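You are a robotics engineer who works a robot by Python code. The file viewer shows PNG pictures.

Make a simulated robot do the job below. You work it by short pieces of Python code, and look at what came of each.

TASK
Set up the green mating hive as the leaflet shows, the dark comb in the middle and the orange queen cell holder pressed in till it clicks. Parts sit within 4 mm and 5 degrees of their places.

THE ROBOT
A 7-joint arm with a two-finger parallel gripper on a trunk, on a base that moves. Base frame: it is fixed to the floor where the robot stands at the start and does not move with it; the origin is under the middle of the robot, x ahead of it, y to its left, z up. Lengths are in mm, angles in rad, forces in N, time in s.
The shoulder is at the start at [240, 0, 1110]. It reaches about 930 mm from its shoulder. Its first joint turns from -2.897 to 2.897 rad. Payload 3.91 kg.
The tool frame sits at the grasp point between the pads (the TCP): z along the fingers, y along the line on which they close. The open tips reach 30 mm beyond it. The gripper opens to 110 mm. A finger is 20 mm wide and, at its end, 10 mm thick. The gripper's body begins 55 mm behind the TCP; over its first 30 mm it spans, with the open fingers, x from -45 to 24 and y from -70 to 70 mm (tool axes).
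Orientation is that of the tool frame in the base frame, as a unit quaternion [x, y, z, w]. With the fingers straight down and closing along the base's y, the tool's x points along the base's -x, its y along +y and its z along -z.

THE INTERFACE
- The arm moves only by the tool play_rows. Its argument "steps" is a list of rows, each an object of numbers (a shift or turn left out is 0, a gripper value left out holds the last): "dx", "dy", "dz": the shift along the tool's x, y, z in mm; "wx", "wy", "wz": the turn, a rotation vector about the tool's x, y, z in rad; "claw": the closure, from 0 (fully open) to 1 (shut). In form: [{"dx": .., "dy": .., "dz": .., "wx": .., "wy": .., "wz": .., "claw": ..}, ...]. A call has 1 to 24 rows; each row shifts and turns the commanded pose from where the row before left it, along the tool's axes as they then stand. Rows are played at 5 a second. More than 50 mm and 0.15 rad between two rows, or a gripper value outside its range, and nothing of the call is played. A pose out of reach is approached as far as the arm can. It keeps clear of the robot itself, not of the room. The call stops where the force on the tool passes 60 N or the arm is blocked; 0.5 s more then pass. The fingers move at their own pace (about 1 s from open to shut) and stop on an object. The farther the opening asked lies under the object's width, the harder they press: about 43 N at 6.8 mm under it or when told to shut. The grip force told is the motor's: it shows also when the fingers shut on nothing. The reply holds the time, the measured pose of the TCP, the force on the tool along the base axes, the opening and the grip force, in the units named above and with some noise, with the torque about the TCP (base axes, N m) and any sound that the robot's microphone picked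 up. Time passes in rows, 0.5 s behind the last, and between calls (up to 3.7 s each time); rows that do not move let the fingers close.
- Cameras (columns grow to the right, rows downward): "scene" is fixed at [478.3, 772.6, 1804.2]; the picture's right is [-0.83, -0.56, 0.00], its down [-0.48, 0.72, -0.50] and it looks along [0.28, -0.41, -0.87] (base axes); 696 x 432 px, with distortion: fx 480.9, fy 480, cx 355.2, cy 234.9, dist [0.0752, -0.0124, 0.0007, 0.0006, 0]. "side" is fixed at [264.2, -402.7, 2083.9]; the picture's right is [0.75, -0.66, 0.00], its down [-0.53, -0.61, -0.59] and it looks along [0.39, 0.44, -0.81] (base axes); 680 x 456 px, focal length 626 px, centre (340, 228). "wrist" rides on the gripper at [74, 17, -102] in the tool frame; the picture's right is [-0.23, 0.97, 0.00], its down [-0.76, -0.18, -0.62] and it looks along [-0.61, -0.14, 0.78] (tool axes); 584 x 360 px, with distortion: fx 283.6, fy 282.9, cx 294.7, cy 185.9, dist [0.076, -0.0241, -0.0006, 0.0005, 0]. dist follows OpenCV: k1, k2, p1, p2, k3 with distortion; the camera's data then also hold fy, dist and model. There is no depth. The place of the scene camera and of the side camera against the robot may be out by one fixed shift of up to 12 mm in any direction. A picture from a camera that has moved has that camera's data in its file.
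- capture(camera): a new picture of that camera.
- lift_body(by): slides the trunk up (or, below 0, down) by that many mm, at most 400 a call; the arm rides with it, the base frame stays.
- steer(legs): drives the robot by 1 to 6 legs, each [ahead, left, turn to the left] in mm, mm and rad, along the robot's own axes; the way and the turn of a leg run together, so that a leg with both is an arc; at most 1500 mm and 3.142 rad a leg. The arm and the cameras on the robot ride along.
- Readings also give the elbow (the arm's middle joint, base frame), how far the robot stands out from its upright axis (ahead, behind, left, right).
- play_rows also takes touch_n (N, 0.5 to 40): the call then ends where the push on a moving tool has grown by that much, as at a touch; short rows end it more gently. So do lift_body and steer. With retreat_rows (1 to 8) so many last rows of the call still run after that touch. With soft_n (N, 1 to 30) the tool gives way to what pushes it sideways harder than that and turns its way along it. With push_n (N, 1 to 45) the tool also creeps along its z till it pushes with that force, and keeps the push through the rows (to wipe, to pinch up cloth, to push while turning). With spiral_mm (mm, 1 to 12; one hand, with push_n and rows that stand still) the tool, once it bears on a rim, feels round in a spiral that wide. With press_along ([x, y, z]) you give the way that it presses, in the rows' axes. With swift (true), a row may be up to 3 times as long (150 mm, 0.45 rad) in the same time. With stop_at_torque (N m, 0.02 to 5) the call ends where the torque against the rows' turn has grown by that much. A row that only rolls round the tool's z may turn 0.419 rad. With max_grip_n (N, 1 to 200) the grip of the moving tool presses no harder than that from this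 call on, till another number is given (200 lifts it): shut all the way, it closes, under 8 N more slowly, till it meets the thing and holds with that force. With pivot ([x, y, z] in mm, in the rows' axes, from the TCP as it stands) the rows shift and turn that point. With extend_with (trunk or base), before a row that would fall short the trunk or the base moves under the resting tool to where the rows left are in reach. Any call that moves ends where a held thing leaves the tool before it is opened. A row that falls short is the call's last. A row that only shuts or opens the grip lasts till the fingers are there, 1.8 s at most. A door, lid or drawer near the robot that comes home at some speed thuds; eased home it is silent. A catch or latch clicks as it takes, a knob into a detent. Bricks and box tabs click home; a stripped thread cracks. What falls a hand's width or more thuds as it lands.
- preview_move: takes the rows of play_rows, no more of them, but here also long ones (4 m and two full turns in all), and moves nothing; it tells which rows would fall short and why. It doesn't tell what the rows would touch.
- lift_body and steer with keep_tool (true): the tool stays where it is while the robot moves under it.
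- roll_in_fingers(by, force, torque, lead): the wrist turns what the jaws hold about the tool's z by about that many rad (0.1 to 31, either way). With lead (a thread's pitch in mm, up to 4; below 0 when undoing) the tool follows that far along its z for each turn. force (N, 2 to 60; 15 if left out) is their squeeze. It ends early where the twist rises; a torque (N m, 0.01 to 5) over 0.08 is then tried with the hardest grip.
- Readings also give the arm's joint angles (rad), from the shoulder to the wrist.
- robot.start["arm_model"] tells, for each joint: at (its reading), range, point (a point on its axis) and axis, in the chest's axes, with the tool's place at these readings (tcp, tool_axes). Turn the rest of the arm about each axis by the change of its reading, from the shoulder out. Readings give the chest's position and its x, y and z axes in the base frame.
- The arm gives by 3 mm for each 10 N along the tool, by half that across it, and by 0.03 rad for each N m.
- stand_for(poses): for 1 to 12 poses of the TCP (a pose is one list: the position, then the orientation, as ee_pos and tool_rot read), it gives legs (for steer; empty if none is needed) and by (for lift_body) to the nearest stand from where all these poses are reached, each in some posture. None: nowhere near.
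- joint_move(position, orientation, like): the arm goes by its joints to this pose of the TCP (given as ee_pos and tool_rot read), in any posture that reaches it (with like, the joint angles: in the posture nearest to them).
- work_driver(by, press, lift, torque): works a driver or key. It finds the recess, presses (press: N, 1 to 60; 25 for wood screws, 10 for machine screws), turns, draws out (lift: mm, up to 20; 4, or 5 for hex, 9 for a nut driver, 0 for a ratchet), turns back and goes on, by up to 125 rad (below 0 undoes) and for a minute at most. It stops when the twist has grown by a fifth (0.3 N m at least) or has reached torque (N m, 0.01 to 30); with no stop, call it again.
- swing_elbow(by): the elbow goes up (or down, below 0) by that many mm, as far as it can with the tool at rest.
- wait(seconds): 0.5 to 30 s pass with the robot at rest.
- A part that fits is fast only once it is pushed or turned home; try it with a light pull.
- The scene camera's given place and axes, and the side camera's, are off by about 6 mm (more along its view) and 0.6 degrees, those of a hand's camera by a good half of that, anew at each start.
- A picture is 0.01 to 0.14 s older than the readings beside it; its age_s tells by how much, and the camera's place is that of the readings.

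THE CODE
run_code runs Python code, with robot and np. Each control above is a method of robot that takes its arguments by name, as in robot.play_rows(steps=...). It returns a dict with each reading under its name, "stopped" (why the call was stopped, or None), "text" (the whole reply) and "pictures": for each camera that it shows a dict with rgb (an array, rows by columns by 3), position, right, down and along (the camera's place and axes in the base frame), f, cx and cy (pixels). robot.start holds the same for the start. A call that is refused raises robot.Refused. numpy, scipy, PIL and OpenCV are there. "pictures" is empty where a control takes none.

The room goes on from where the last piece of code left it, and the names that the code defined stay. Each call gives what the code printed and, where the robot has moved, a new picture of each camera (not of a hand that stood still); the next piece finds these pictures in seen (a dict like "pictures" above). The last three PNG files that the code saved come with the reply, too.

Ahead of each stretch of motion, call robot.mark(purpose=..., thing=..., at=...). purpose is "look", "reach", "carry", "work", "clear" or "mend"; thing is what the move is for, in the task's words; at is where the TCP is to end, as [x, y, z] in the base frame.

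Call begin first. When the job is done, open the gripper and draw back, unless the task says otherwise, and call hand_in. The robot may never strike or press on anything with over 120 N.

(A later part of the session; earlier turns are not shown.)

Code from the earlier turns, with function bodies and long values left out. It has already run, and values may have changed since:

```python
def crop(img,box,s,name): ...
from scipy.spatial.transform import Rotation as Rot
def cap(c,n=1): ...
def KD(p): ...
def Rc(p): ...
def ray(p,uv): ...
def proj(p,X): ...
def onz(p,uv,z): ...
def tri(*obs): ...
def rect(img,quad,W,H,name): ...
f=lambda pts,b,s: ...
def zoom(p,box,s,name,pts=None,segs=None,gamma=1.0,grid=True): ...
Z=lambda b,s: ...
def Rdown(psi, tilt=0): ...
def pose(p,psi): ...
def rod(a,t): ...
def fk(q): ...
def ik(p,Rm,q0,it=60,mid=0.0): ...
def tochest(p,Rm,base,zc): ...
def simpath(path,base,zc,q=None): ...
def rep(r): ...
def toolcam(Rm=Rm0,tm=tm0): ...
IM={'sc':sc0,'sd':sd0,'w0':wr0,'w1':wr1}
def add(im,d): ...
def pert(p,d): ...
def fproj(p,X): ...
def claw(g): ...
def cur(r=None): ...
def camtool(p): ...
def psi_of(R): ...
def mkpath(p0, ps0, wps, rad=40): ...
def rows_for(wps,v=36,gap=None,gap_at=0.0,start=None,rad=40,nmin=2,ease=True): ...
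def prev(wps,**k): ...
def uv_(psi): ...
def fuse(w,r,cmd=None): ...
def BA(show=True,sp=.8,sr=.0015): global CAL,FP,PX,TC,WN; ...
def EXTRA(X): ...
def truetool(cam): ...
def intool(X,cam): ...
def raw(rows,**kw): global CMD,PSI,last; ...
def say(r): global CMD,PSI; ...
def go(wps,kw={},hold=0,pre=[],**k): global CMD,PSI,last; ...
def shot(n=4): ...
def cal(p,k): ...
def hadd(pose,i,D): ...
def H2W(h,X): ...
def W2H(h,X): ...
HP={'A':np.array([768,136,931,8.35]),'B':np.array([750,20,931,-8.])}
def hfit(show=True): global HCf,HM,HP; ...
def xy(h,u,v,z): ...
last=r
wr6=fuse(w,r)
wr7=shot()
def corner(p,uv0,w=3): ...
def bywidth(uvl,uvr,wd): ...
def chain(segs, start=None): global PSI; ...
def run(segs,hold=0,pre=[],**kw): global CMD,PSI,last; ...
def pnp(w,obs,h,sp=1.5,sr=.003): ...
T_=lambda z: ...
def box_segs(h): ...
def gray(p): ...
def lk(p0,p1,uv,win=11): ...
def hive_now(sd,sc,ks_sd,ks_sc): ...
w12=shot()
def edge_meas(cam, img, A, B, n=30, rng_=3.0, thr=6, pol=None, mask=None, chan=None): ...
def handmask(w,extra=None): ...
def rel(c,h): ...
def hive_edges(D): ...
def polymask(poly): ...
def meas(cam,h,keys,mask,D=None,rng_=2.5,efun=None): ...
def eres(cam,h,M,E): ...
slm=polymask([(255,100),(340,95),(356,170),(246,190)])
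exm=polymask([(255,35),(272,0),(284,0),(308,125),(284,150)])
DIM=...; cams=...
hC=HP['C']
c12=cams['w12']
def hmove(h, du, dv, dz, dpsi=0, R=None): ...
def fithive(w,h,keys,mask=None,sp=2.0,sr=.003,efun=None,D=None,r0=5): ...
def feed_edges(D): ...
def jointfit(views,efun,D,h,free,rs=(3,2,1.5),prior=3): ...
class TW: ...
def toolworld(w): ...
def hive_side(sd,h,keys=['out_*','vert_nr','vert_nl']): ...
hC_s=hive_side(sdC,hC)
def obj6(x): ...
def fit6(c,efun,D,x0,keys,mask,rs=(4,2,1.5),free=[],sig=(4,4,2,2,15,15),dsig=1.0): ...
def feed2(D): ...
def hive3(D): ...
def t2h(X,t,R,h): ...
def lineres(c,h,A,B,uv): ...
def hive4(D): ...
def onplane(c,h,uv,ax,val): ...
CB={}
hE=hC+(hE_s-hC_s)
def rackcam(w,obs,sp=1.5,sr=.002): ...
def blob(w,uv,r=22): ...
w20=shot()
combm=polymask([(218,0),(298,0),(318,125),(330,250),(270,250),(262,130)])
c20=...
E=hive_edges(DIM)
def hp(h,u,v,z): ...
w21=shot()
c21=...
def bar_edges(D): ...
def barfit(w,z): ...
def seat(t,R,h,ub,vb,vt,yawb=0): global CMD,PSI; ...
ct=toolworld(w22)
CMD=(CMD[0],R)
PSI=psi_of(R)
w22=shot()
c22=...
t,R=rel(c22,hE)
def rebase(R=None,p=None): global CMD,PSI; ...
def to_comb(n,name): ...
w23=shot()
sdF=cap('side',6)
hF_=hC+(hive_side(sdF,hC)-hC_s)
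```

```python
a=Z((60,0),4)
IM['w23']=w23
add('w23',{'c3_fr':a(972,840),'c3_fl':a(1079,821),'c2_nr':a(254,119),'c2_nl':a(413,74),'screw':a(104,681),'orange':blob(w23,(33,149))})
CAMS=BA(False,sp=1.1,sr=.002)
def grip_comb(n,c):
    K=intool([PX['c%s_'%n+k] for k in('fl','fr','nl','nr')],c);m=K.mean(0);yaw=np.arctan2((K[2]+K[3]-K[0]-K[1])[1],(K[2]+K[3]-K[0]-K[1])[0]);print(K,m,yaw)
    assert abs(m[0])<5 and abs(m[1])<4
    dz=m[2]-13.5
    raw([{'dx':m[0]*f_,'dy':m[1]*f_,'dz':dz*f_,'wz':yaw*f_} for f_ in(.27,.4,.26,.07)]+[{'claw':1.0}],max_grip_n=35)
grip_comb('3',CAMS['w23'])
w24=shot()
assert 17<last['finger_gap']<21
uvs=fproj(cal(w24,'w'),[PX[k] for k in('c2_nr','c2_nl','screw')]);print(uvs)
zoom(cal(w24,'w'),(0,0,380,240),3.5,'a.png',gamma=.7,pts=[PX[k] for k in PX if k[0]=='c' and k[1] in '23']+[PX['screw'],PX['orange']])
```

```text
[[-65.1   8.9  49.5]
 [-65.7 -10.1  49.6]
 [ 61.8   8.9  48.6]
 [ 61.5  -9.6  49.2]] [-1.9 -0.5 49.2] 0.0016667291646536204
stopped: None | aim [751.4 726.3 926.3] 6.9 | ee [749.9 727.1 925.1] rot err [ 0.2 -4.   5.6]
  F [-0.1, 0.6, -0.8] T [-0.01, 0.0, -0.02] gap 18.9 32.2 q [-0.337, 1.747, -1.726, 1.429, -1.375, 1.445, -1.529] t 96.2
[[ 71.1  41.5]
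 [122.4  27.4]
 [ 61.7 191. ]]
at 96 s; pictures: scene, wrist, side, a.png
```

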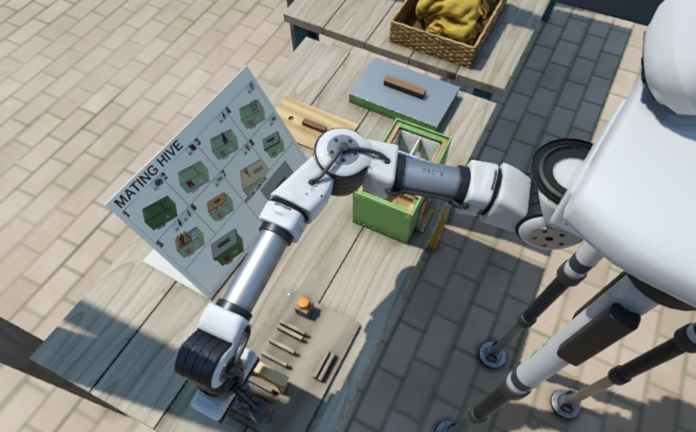

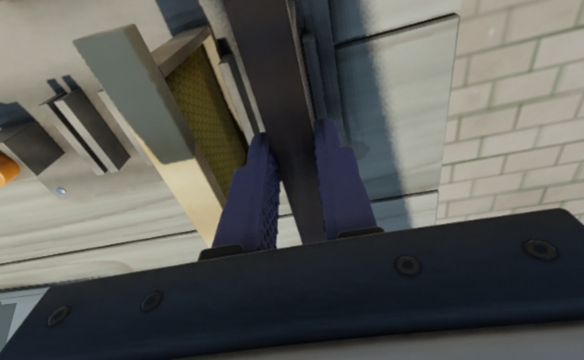

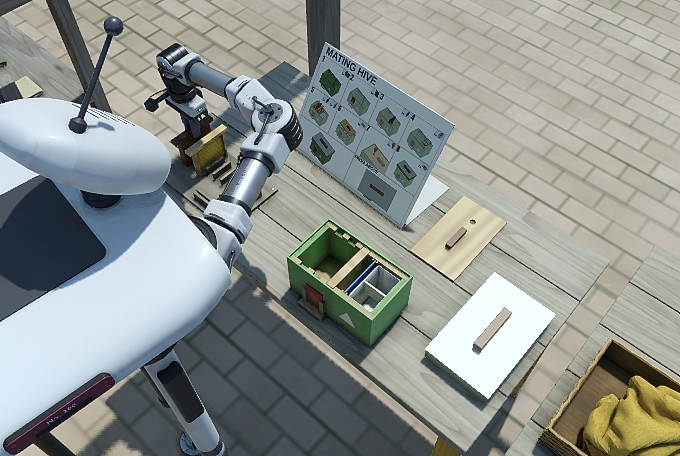

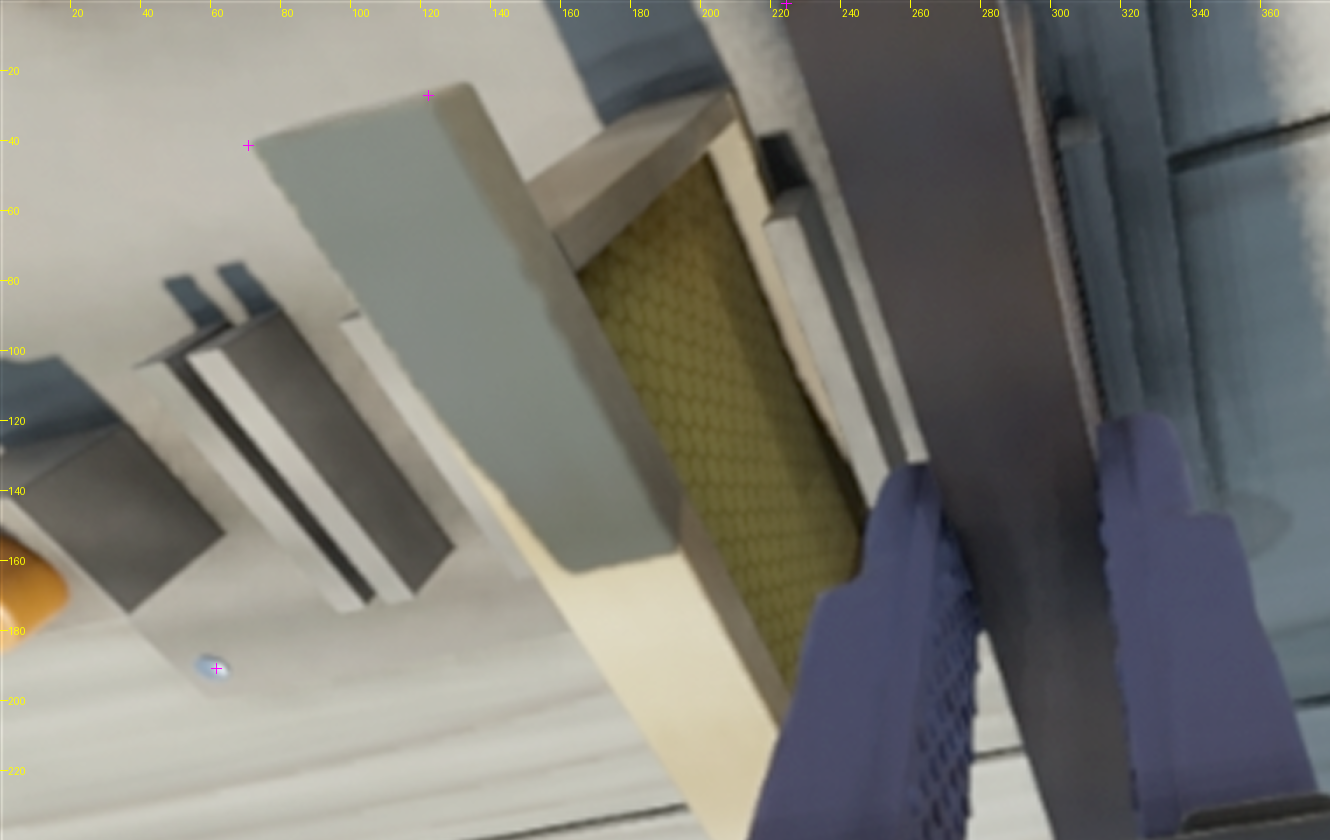

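```python
a=Z((0,0),3.5)
c24=rackcam(w24,{'c2_nr':a(247,143),'c2_nl':a(432,92),'screw':a(212,667)})
m3=intool([PX['c3_'+k] for k in('fl','fr','nl','nr')],c24).mean(0);print(m3)
def carry_comb(m,vt,h,name,keys):
    global CMD,PSI
    p0=CMD[0].copy()
    robot.mark(purpose='carry',thing=name,at=xy(h,0,vt,937).round(1).tolist())
    go([(p0+[0,0,150],PSI,42),(xy(h,m[0],vt,1072),h[3],22),(xy(h,m[0],vt,1050),h[3])],v=42)
    w=shot();c=fithive(w,h,keys,handmask(w,combm));t,R=rel(c,h)
    p=W2H(h,t)
    if abs(p[0]-m[0])>5 or abs(p[1]-vt)>5:return w,c,t,R
    CMD=(t,R);PSI=psi_of(R)
    go([(hp(h,m[0],vt,104),h[3],5),(hp(h,m[0],vt,27),h[3])],v=18)
    w=shot();c=fithive(w,h,keys+['ledge_n'],handmask(w,combm));t,R=rel(c,h);return w,c,t,R
hE=hF_
w25,c25,t,R=carry_comb(m3,39.6,hE,'dark comb',['out_f','out_l','out_r','rim_*','ledge_l','ledge_r','ledge_f','notch2*_f','nfloor2_f','blk2_f'])
zoom(c25,(40,0,500,260),3,'a.png',gamma=.8,segs=[(H2W(hE,a_),H2W(hE,b_)) for k,(a_,b_) in E.items() if k[:3] in('out','not','rim','led')])
```

```text
pnp [-0.8 -0.3  0.7  0.6 -2.2  1.1] [[0.4, -0.3], [-0.6, 0.2], [0.3, 0.3]]
[ 0.8  0.9 11.9]
19 rows stopped: None | aim [ 762.2  172.5 1050. ] 8.0 | ee [ 761.8  171.8 1049.3] rot err [ 6.1 -1.6  4.9]
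  F [-0.6, -0.1, -1.0] T [0.0, -0.03, 0.0] gap 18.9 32.2 q [1.377, 1.792, -1.194, 2.342, -1.147, 1.67, -2.258] t 100.6
fit 121 med 0.36 [-1.9 -5.1  1.4 18.5 -0.5 -8. ] {'out_f': 1.2}
tool in hive [ -1.9  37.9 118.9] yaw -0.02 tilt [21.3  6.3]
8 rows stopped: None | aim [762.2 172.5 954.7] 8.0 | ee [763.2 173.1 955.6] rot err [-5.  13.7  6.9]
  F [0.5, -0.1, -0.7] T [0.01, 0.01, -0.01] gap 18.9 31.6 q [1.363, 1.712, -1.45, 2.416, -1.379, 1.557, -2.229] t 102.5
fit 114 med 0.18 [-1.6 -0.7  1.2 -1.7  1.2 -1.3] {}
tool in hive [ 1.3 38.5 26.5] yaw 0.25 tilt [-16.8  -2.7]
at 103 s; pictures: scene, wrist, side, a.png
```

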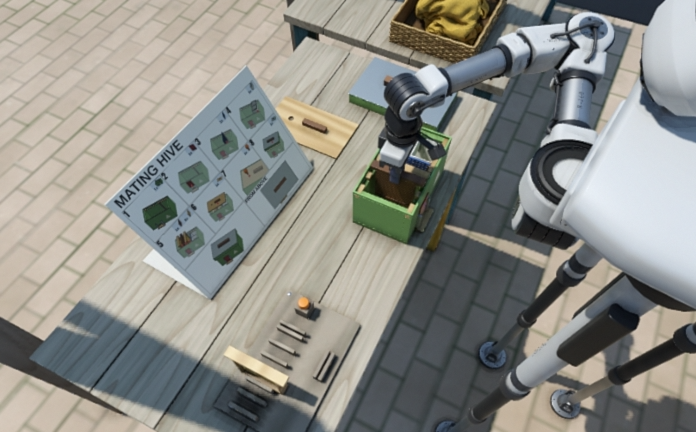

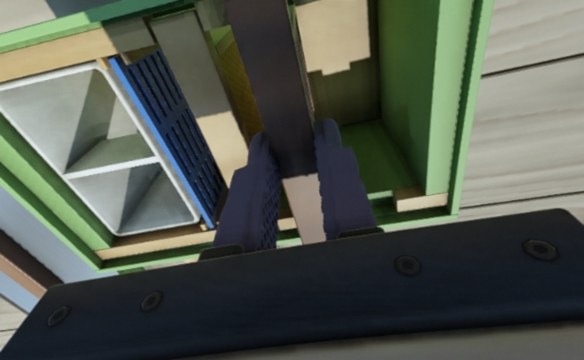

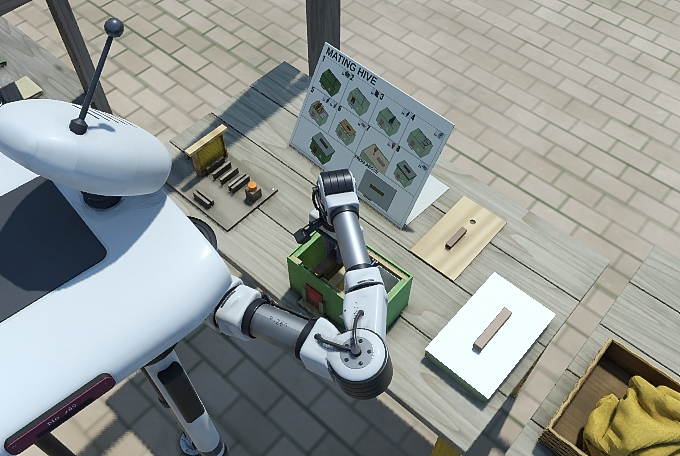

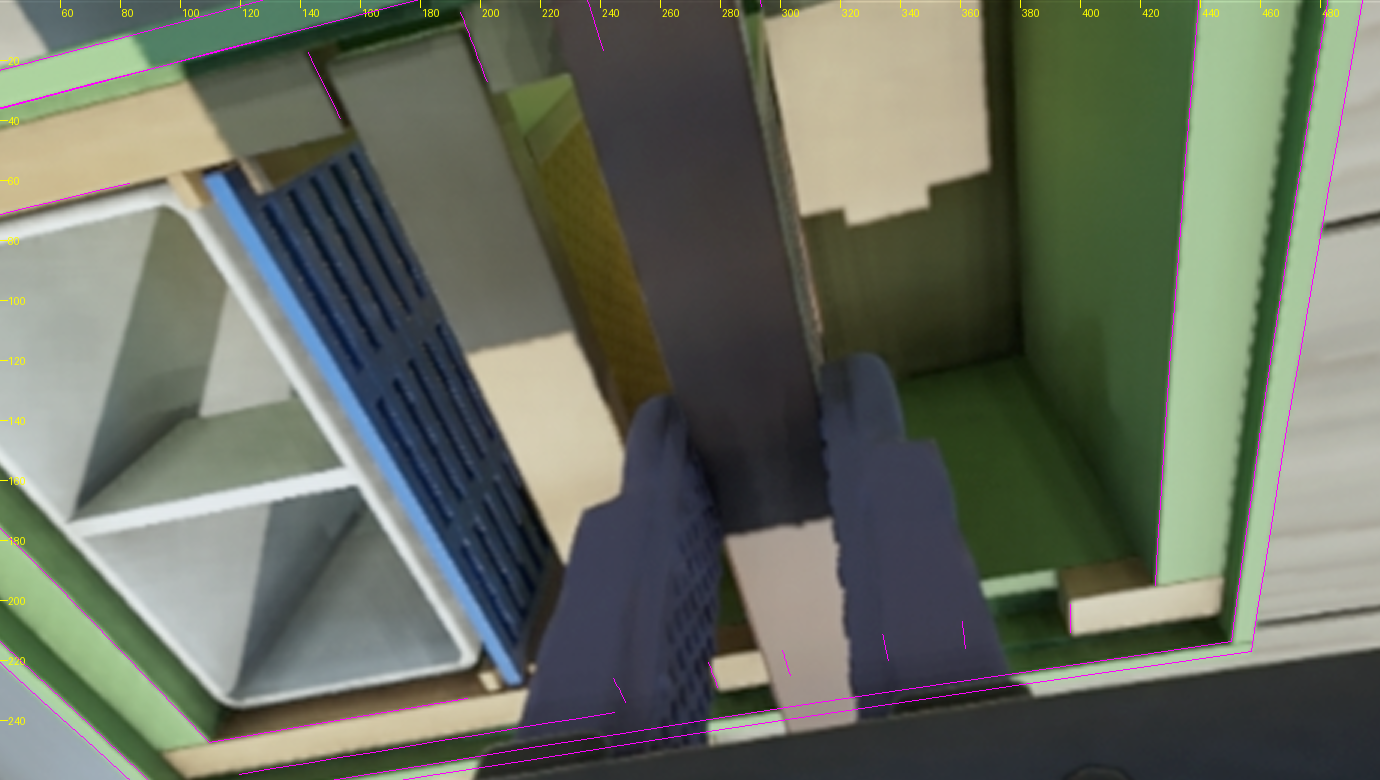

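```python
def baredge(w,z):
    ct=toolworld(w);o=[]
    for A_,B_ in(([-58,-10,-z],[-14,-10,-z]),([18,-10,-z],[42,-10,-z])):o+=[onz(ct,q,-z)[:2] for x,q,n in edge_meas(ct,ct['rgb'],A_,B_,8,3,4)]
    o=np.array(o);print(np.round(o[:,1],1))
baredge(w25,12.5)
def seat(t,R,h,m,vt):
    global CMD,PSI
    CMD=(t,R);PSI=psi_of(R);zf=m[2]-8.3
    return run([(hp(h,m[0],vt,23.5),h[3],2.2),(hp(h,m[0],vt,zf+3),h[3],2.6),(hp(h,m[0],vt,zf-4),h[3],1.4)],touch_n=4)
seat(t,R,hE,m3,39.7)
w26=shot()
KEYS=['out_f','out_l','out_r','rim_*','ledge_l','ledge_r','ledge_f','ledge_n','notch2*_f','nfloor2_f','blk2_f']
c26=fithive(w26,hE,KEYS,handmask(w26,combm),r0=3);t,R=rel(c26,hE)
```

```text
[ -9.7  -9.6  -9.6  -9.6  -9.7 -10.2 -10.2  -9.8  -9.7  -9.9  -9.9  -9.8  -9.3 -10.1 -10.2]
15 rows stopped: stopped in row 7: the force on the tool changed by as much as was asked; the commanded pose now lies on the row's line, as far along as the tool got | aim [762.2 172.6 927.3] 8.0 | ee [761.5 174.3 945.9] rot err [-1.9 -2.1  0.8]
  F [-0.4, -0.7, -0.2] T [0.04, -0.04, 0.03] gap 18.9 32.4 q [1.365, 1.698, -1.478, 2.431, -1.419, 1.534, -2.211] t 104.5
  > stopped in row 7: the force on the tool changed by as much as was asked; the commanded pose now lies on the row's line, as far along as the tool got
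fit 88 med 0.11 [-0.3 -0.9  2.6 -2.3  1.1 -1.8] {}
tool in hive [ 0.9 40.9 14.9] yaw -0.08 tilt [-1.  -1.4]
at 104 s; pictures: scene, wrist, side
```

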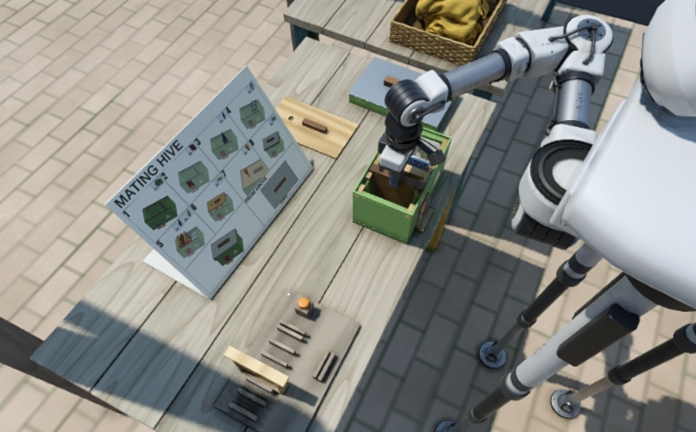

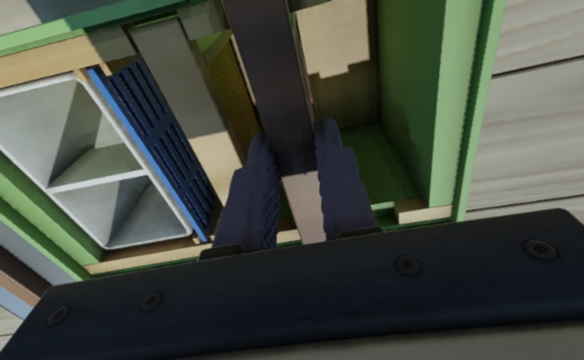

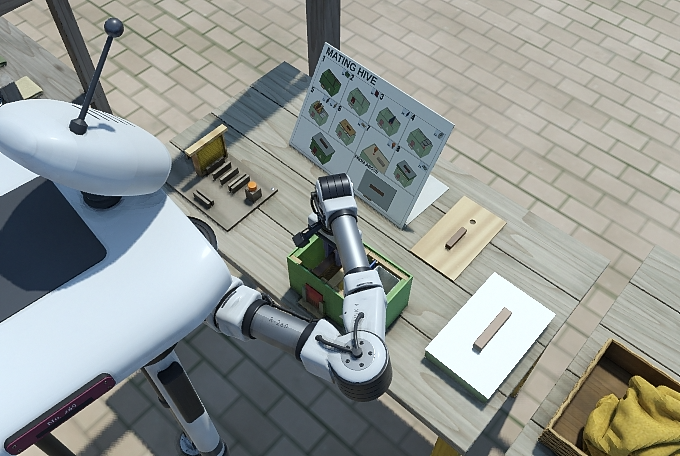

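```python
CMD=(CMD[0],R);PSI=psi_of(R)
raw([hmove(hE,0,-1.1,.8),hmove(hE,0,0,-1)]+[hmove(hE,0,0,-2)]*3+[hmove(hE,0,0,-1.5)]*4,touch_n=4)
w26=shot()
c26=fithive(w26,hE,KEYS,handmask(w26,combm),r0=3);t,R=rel(c26,hE)
```

```text
stopped: stopped in row 5: the force on the tool changed by as much as was asked; the commanded pose now lies on the row's line, as far along as the tool got | aim [761.7 173.2 933.7] 7.9 | ee [761.8 173.6 944.8] rot err [-0.9  5.1  0.1]
  F [0.2, -0.3, -0.3] T [-0.01, -0.04, 0.02] gap 18.9 32.3 q [1.365, 1.698, -1.482, 2.428, -1.417, 1.536, -2.215] t 106.0
  > stopped in row 5: the force on the tool changed by as much as was asked; the commanded pose now lies on the row's line, as far along as the tool got
fit 87 med 0.11 [-1.3 -1.7  2.4 -1.2  0.8 -0.2] {}
tool in hive [ 0.5 39.6 14.1] yaw -0.14 tilt [-7.7 -1.8]
at 106 s; pictures: scene, wrist, side
```

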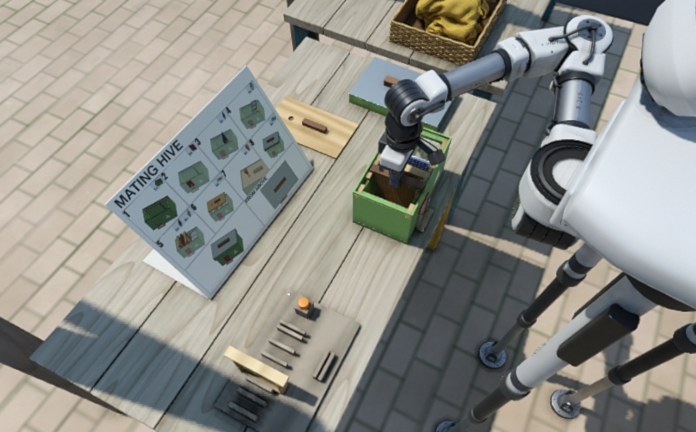

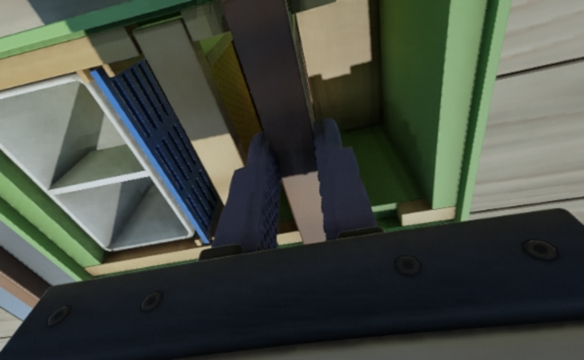

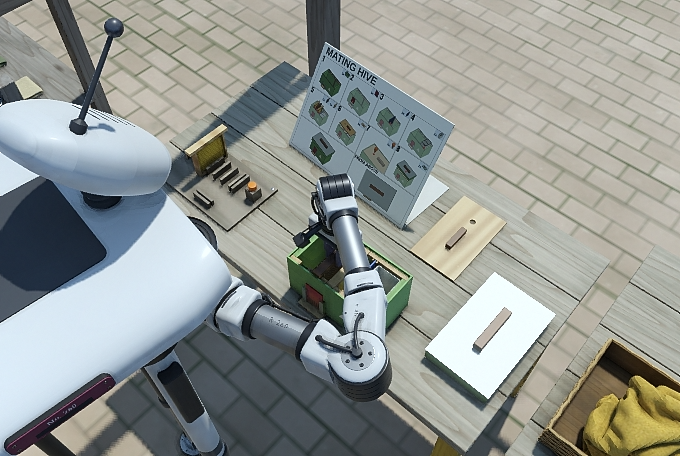

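```python
segs=[(H2W(hE,a_),H2W(hE,b_)) for k,(a_,b_) in E.items() if k[:3] in('not',)]
zoom(c26,(120,0,330,70),6.5,'a.png',gamma=.55,segs=segs)
zoom(c26,(120,0,330,70),6.5,'b.png',gamma=.55)
baredge(w26,12.5)
# notch edges from all clear views, one by one
for nm,c,h,mask in(('w12',c12,hC,handmask(w12,exm)),('w6',cams['w6'],HP['B'],handmask(wr6,slm)),('w7',cams['w7'],HP['B'],handmask(wr7,slm)),('w20',c20,hE,handmask(w20,combm)),('w21',c21,hE,handmask(w21,combm))):
    M=meas(c,h,['notch*'],mask,rng_=1.5);o={}
    for k,_,q,_ in M:o.setdefault(k,[]).append(W2H(h,onz(c,q,h[2]+DIM['zl']))[1])
    print(nm,{k:round(float(np.mean(v)),1) for k,v in o.items()})
```

```text
[-10.2 -10.2 -10.3  -9.7  -9.6  -9.7  -9.7  -9.7  -9.8  -9.7  -9.6]
w12 {'notch0l_f': 12.6, 'notch0r_f': -8.7, 'notch1l_f': 50.4, 'notch1r_f': 29.0, 'notch2l_f': 87.9, 'notch2r_f': 66.7}
w6 {'notch1l_f': 50.1, 'notch2l_n': 88.2}
w7 {'notch0l_n': 12.5, 'notch1l_n': 50.3, 'notch1r_n': 28.8}
w20 {'notch1l_f': 50.5, 'notch2l_f': 88.2, 'notch2r_f': 66.9}
w21 {'notch1l_f': 50.6, 'notch2l_f': 88.2, 'notch2r_f': 66.8}
at 106 s; pictures: a.png, b.png
```

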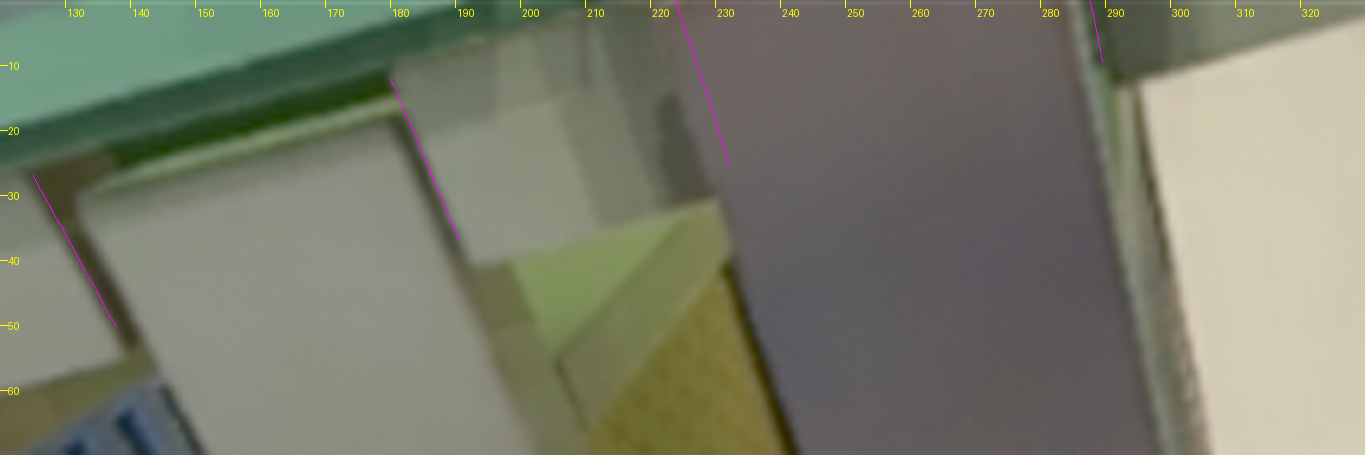

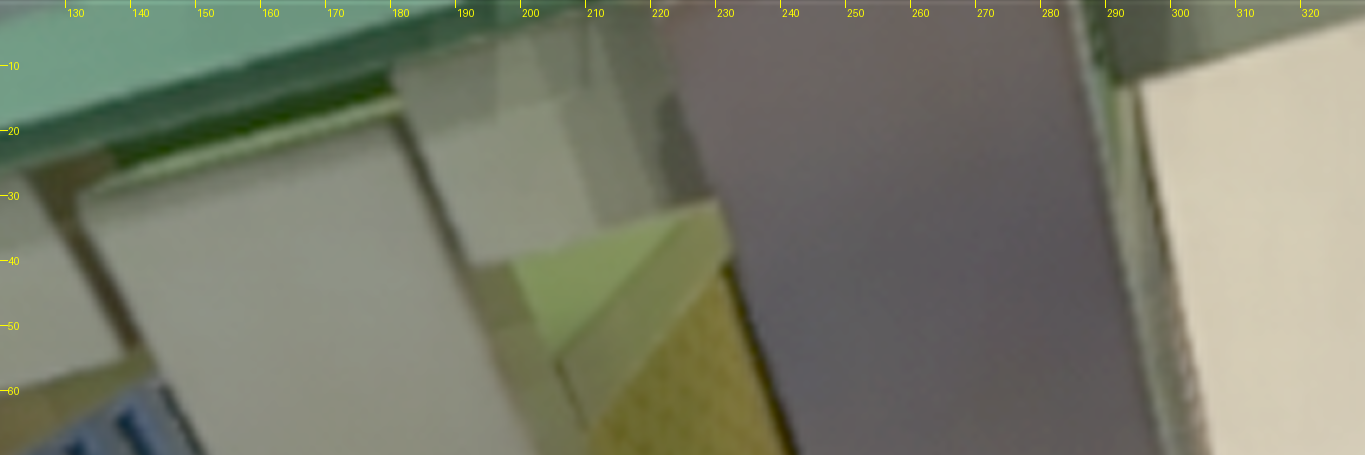

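```python
CMD=(CMD[0],R);PSI=psi_of(R)
raw([hmove(hE,0,-.6,.5,.2),hmove(hE,0,0,-1)]+[hmove(hE,0,0,-2)]*3+[hmove(hE,0,0,-1.5)]*4,touch_n=5)
w26=shot()
c26=fithive(w26,hE,KEYS,handmask(w26,combm),r0=3);t,R=rel(c26,hE)
```

```text
stopped: stopped in row 9: the force on the tool changed by as much as was asked; the commanded pose now lies on the row's line, as far along as the tool got | aim [761.9 173.  932.3] 8.0 | ee [762.4 172.4 935.1] rot err [ 1.  -9.5 -2.2]
  F [-0.1, -0.5, 0.9] T [0.01, -0.04, -0.03] gap 18.9 32.3 q [1.368, 1.688, -1.51, 2.436, -1.452, 1.522, -2.213] t 108.5
  > stopped in row 9: the force on the tool changed by as much as was asked; the commanded pose now lies on the row's line, as far along as the tool got
fit 70 med 0.11 [-1.3 -1.1  2.6 -1.1  1.4 -1.1] {'out_r': -0.6}
tool in hive [ 0.7 39.1  4.5] yaw -0.14 tilt [ 0.5 -2.5]
at 109 s; pictures: scene, wrist, side
```

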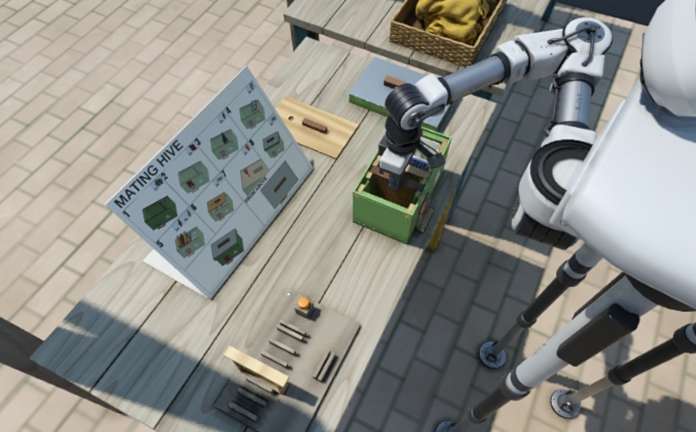

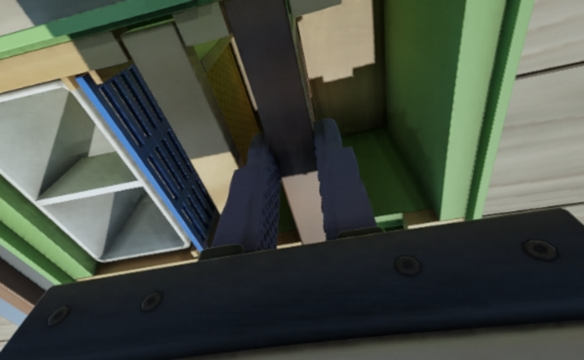

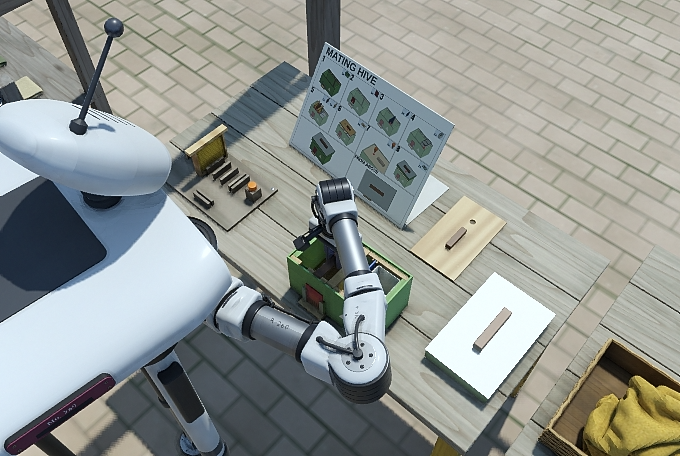

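```python
rebase(R)
CB['2']=np.mean([PX['c2_'+k] for k in('fl','fr','nl','nr')],0)
to_comb('2','light comb')
w27=shot();sdG=cap('side',6);hG=hC+(hive_side(sdG,hC)-hC_s);print(hG)
zoom(cal(w27,'w'),(60,0,390,240),4,'a.png',gamma=.8,pts=[PX[k] for k in PX if k[0]=='c' and k[1] in '2']+[PX['screw'],PX['orange']])
zoom(sdG,(275,205,425,355),6,'b.png',gamma=.7)
```

```text
stopped: None | aim [761.6 173.5 935.4] 7.9 | ee [762.4 172.4 935.1] rot err [ 0.3 -0.5  0.2]
  F [0.6, 0.3, 0.9] T [-0.01, 0.02, -0.04] gap 26.1 0.0 q [1.368, 1.688, -1.51, 2.436, -1.452, 1.522, -2.213] t 109.3
16 rows stopped: None | aim [756.6 672.1 962. ] 7.0 | ee [755.8 672.3 962.5] rot err [0.  0.  3.9]
  F [-0.3, -0.2, 0.6] T [0.02, -0.01, -0.01] gap 34.0 0.2 q [-0.175, 1.805, -1.655, 1.609, -1.34, 1.482, -1.506] t 112.9
[766.8 133.4 927.7   8. ]
at 113 s; pictures: scene, wrist, side, a.png, b.png
```

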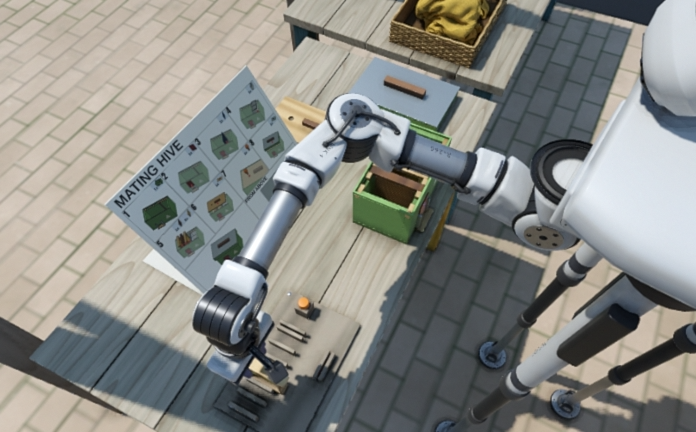

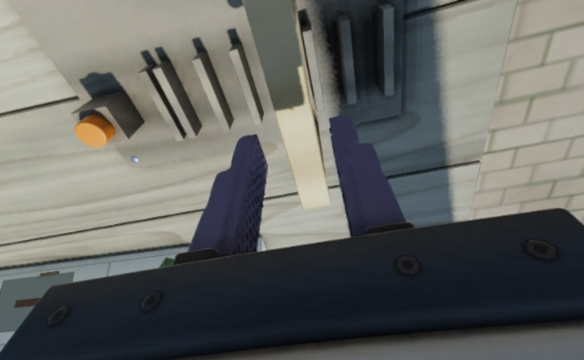

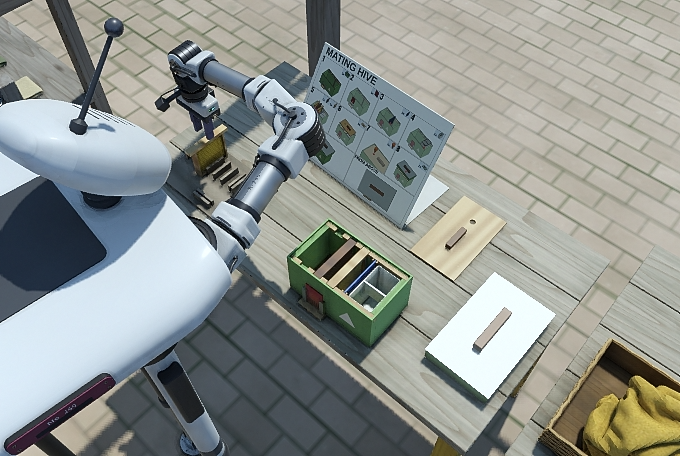

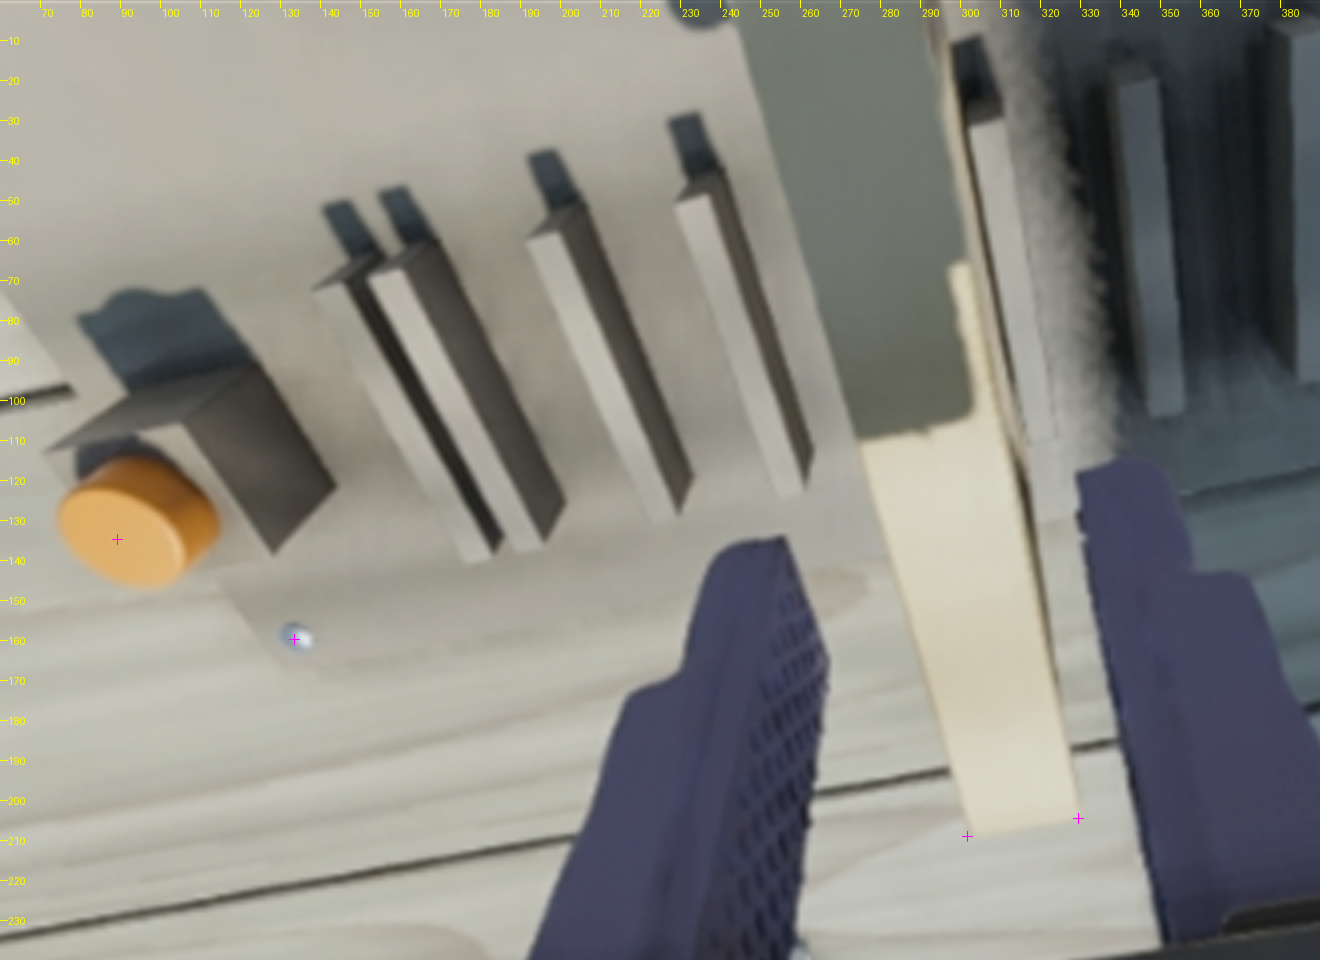

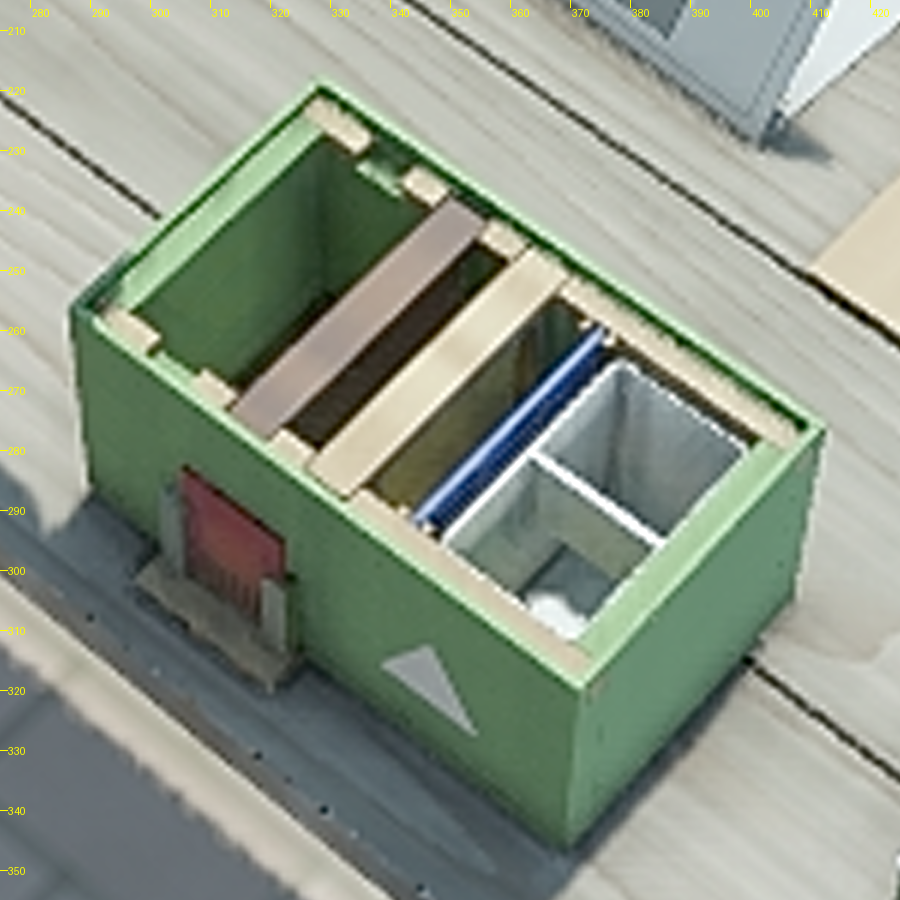

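```python
a=Z((60,0),4)
c27=rackcam(w27,{'c2_fr':a(971,835),'c2_fl':a(1080,817),'screw':a(296,636),'orange':a(121,538)})
grip_comb('2',c27)
w28=shot()
assert 17<last['finger_gap']<21
c=cal(w28,'w');uo=fproj(c,PX['orange'])[0];us=fproj(c,PX['screw'])[0]
n,er=lk(w27,w28,[a(296,636)],15);print(uo,us,blob(w28,uo,26))
def screwpx(w,uv,r=8):
    x0,y0=int(uv[0])-r,int(uv[1])-r;I=w['rgb'][y0:y0+2*r+1,x0:x0+2*r+1].astype(float);d=I[...,2]-I[...,0];m=d>(np.median(d)+d.max())/2-3;yy,xx=np.nonzero(m);return (xx.mean()+x0,yy.mean()+y0)
print(screwpx(w27,a(296,636)),a(296,636),screwpx(w28,us))
c28=rackcam(w28,{'screw':screwpx(w28,us)},sp=.8,sr=.0015)
m2=intool([PX['c2_'+k] for k in('fl','fr','nl','nr')],c28).mean(0);print(m2)
m2=(m2+[0,0,13.5])/2
p0=CMD[0].copy();h=hG
robot.mark(purpose='carry',thing='light comb',at=xy(h,0,77.2,937).round(1).tolist())
go([(p0+[0,0,148],PSI,75),(xy(h,m2[0],77.2,1072),h[3],22),(xy(h,m2[0],77.2,1050),h[3])],v=42)
w29=shot()
K2=['out_f','out_l','out_r','rim_*','ledge_l','ledge_r','ledge_f','ledge_n','notch0*','blk0*']
c29=fithive(w29,h,K2,handmask(w29,combm),r0=3,sr=.002);t,R=rel(c29,h)
zoom(c29,(40,0,440,230),3.4,'a.png',gamma=.8,segs=[(H2W(h,a_),H2W(h,b_)) for k,(a_,b_) in E.items() if k[:3] in('out','not','rim','led')])
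```

```text
pnp [-0.5  0.2 -0.1  0.6 -0.1  0.6] [[-0.3, -0.1], [0.2, -0.1], [0.2, 0.4], [-0.1, -0.1]]
[[-64.4   9.4  49.6]
 [-64.  -10.2  49.3]
 [ 64.    9.8  49.2]
 [ 63.8  -9.5  49.1]] [-0.2 -0.1 49.3] 0.004271590806864327
stopped: None | aim [756.7 672.  926.2] 6.8 | ee [755.4 671.2 926.2] rot err [ 0.1 -2.   2.2]
  F [-0.2, -0.3, 0.2] T [0.02, -0.02, -0.01] gap 18.7 34.0 q [-0.178, 1.761, -1.7, 1.625, -1.388, 1.435, -1.485] t 115.0
[ 61.7 162.5] [118.4 182.6] (np.float64(61.5351506456241), np.float64(162.60832137733144))
(np.float64(133.6315789473684), np.float64(159.42105263157896)) (134.0, 159.0) (np.float64(117.13043478260869), np.float64(182.17391304347825))
pnp [ 0.5  0.2  0.3  0.2 -0.7  0.1] [[0.2, 0.1]]
[-0.5 -0.2 12.8]
17 rows stopped: None | aim [ 755.9  209.8 1050. ] 8.0 | ee [ 756.   209.5 1051.1] rot err [ 4.1 -1.7 -2.7]
  F [-0.4, 0.4, -0.5] T [-0.01, 0.0, -0.02] gap 18.7 33.8 q [1.26, 1.763, -1.168, 2.367, -1.145, 1.702, -2.105] t 118.8
fit 173 med 0.18 [-0.8 -1.5  2.6 -4.1  1.6 -0.2] {'notch0l_n': -0.7, 'notch0r_f': 1.4, 'notch0l_f': -1.1, 'out_f': -0.9, 'out_l': -0.9}
tool in hive [  0.3  76.1 120.1] yaw -0.14 tilt [-2.8  2.9]
at 119 s; pictures: scene, wrist, side, a.png
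```

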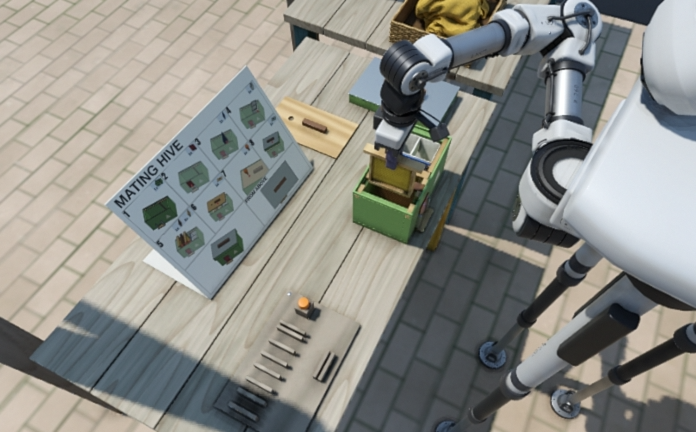

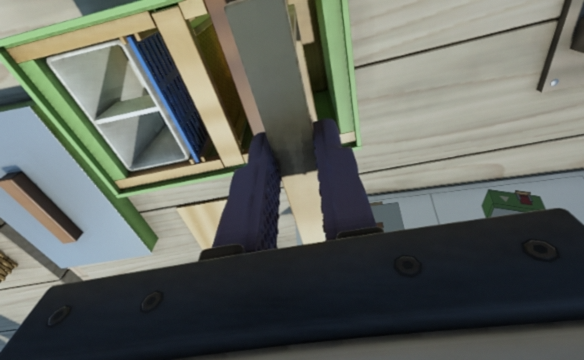

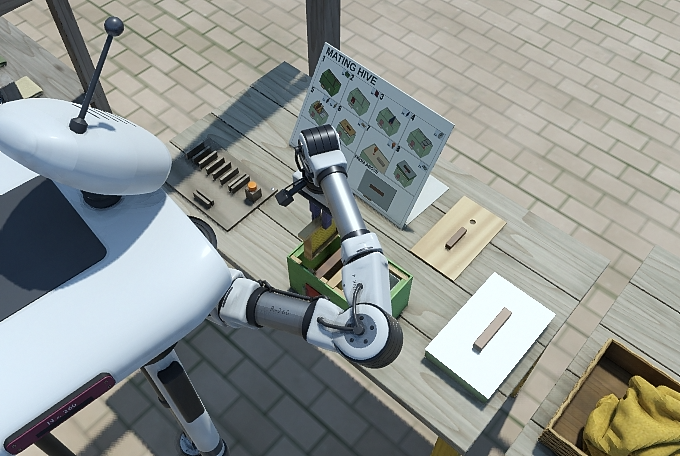

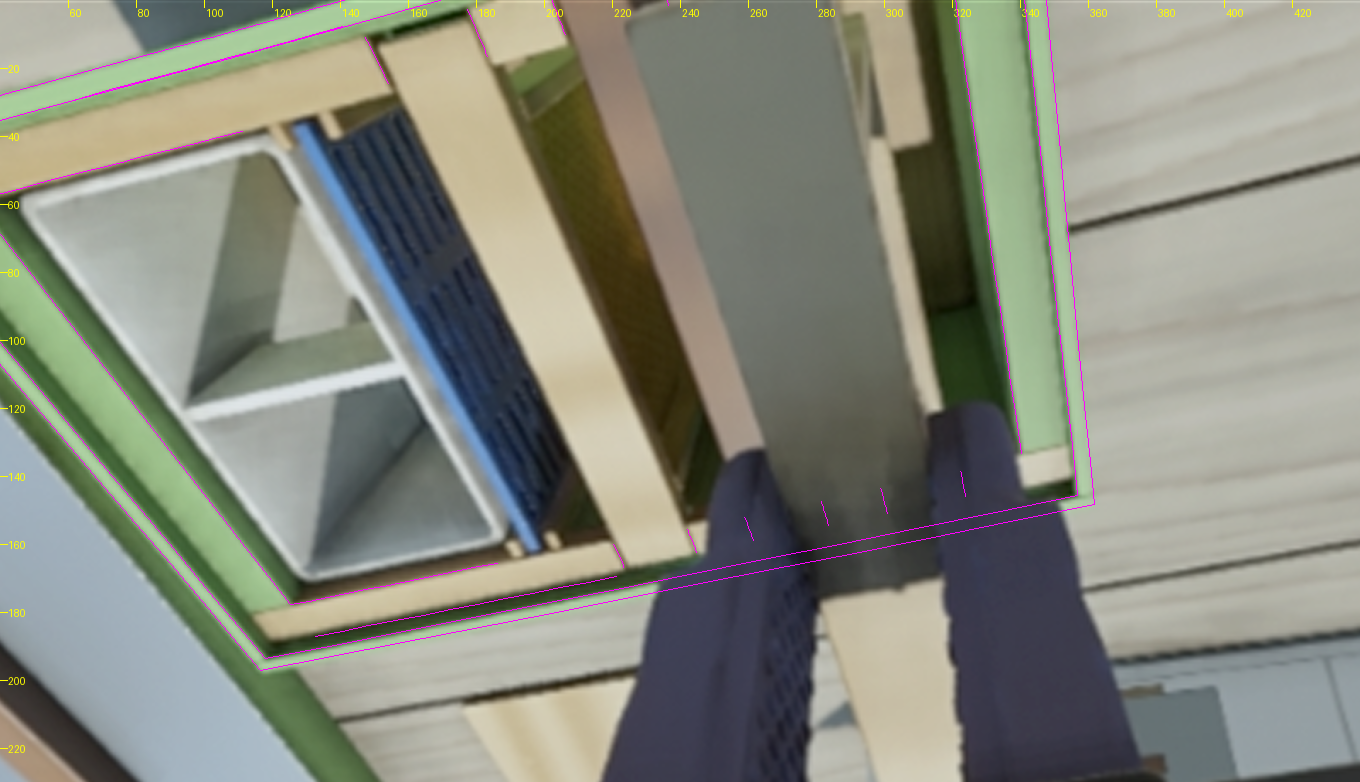

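```python
CMD=(t,R);PSI=psi_of(R)
go([(hp(h,m2[0],77.1,104),h[3],5),(hp(h,m2[0],77.1,18.5),h[3])],v=16)
w30=shot()
K3=['out_f','out_r','rim_*','ledge_l','ledge_r','ledge_f','ledge_n']
c30=fithive(w30,h,K3,handmask(w30,combm),r0=3,sr=.002);t,R=rel(c30,h)
baredge(w30,13.2)
zoom(c30,(100,0,440,260),4,'a.png',gamma=.7,segs=[(H2W(h,a_),H2W(h,b_)) for k,(a_,b_) in E.items() if k[:3] in('out','not','rim','led')])
```

```text
9 rows stopped: None | aim [755.9 209.7 946.2] 8.0 | ee [757.2 210.2 949.4] rot err [-5.7 -4.4  7.4]
  F [-0.6, -0.6, -0.1] T [0.02, 0.0, 0.0] gap 18.7 33.9 q [1.258, 1.649, -1.449, 2.457, -1.433, 1.588, -2.084] t 120.8
fit 59 med 0.21 [-0.7 -1.1  2.  -1.8  1.1 -1.8] {}
tool in hive [ 1.  76.2 19.2] yaw 0.30 tilt [ 1.9 -4.4]
[-10.1 -10.2 -10.2 -10.2 -10.2 -10.3 -10.3 -10.2 -10.1 -10.1 -10.1 -10.1 -10.1 -10.1 -10.1  -9.7]
at 121 s; pictures: scene, wrist, side, a.png
```

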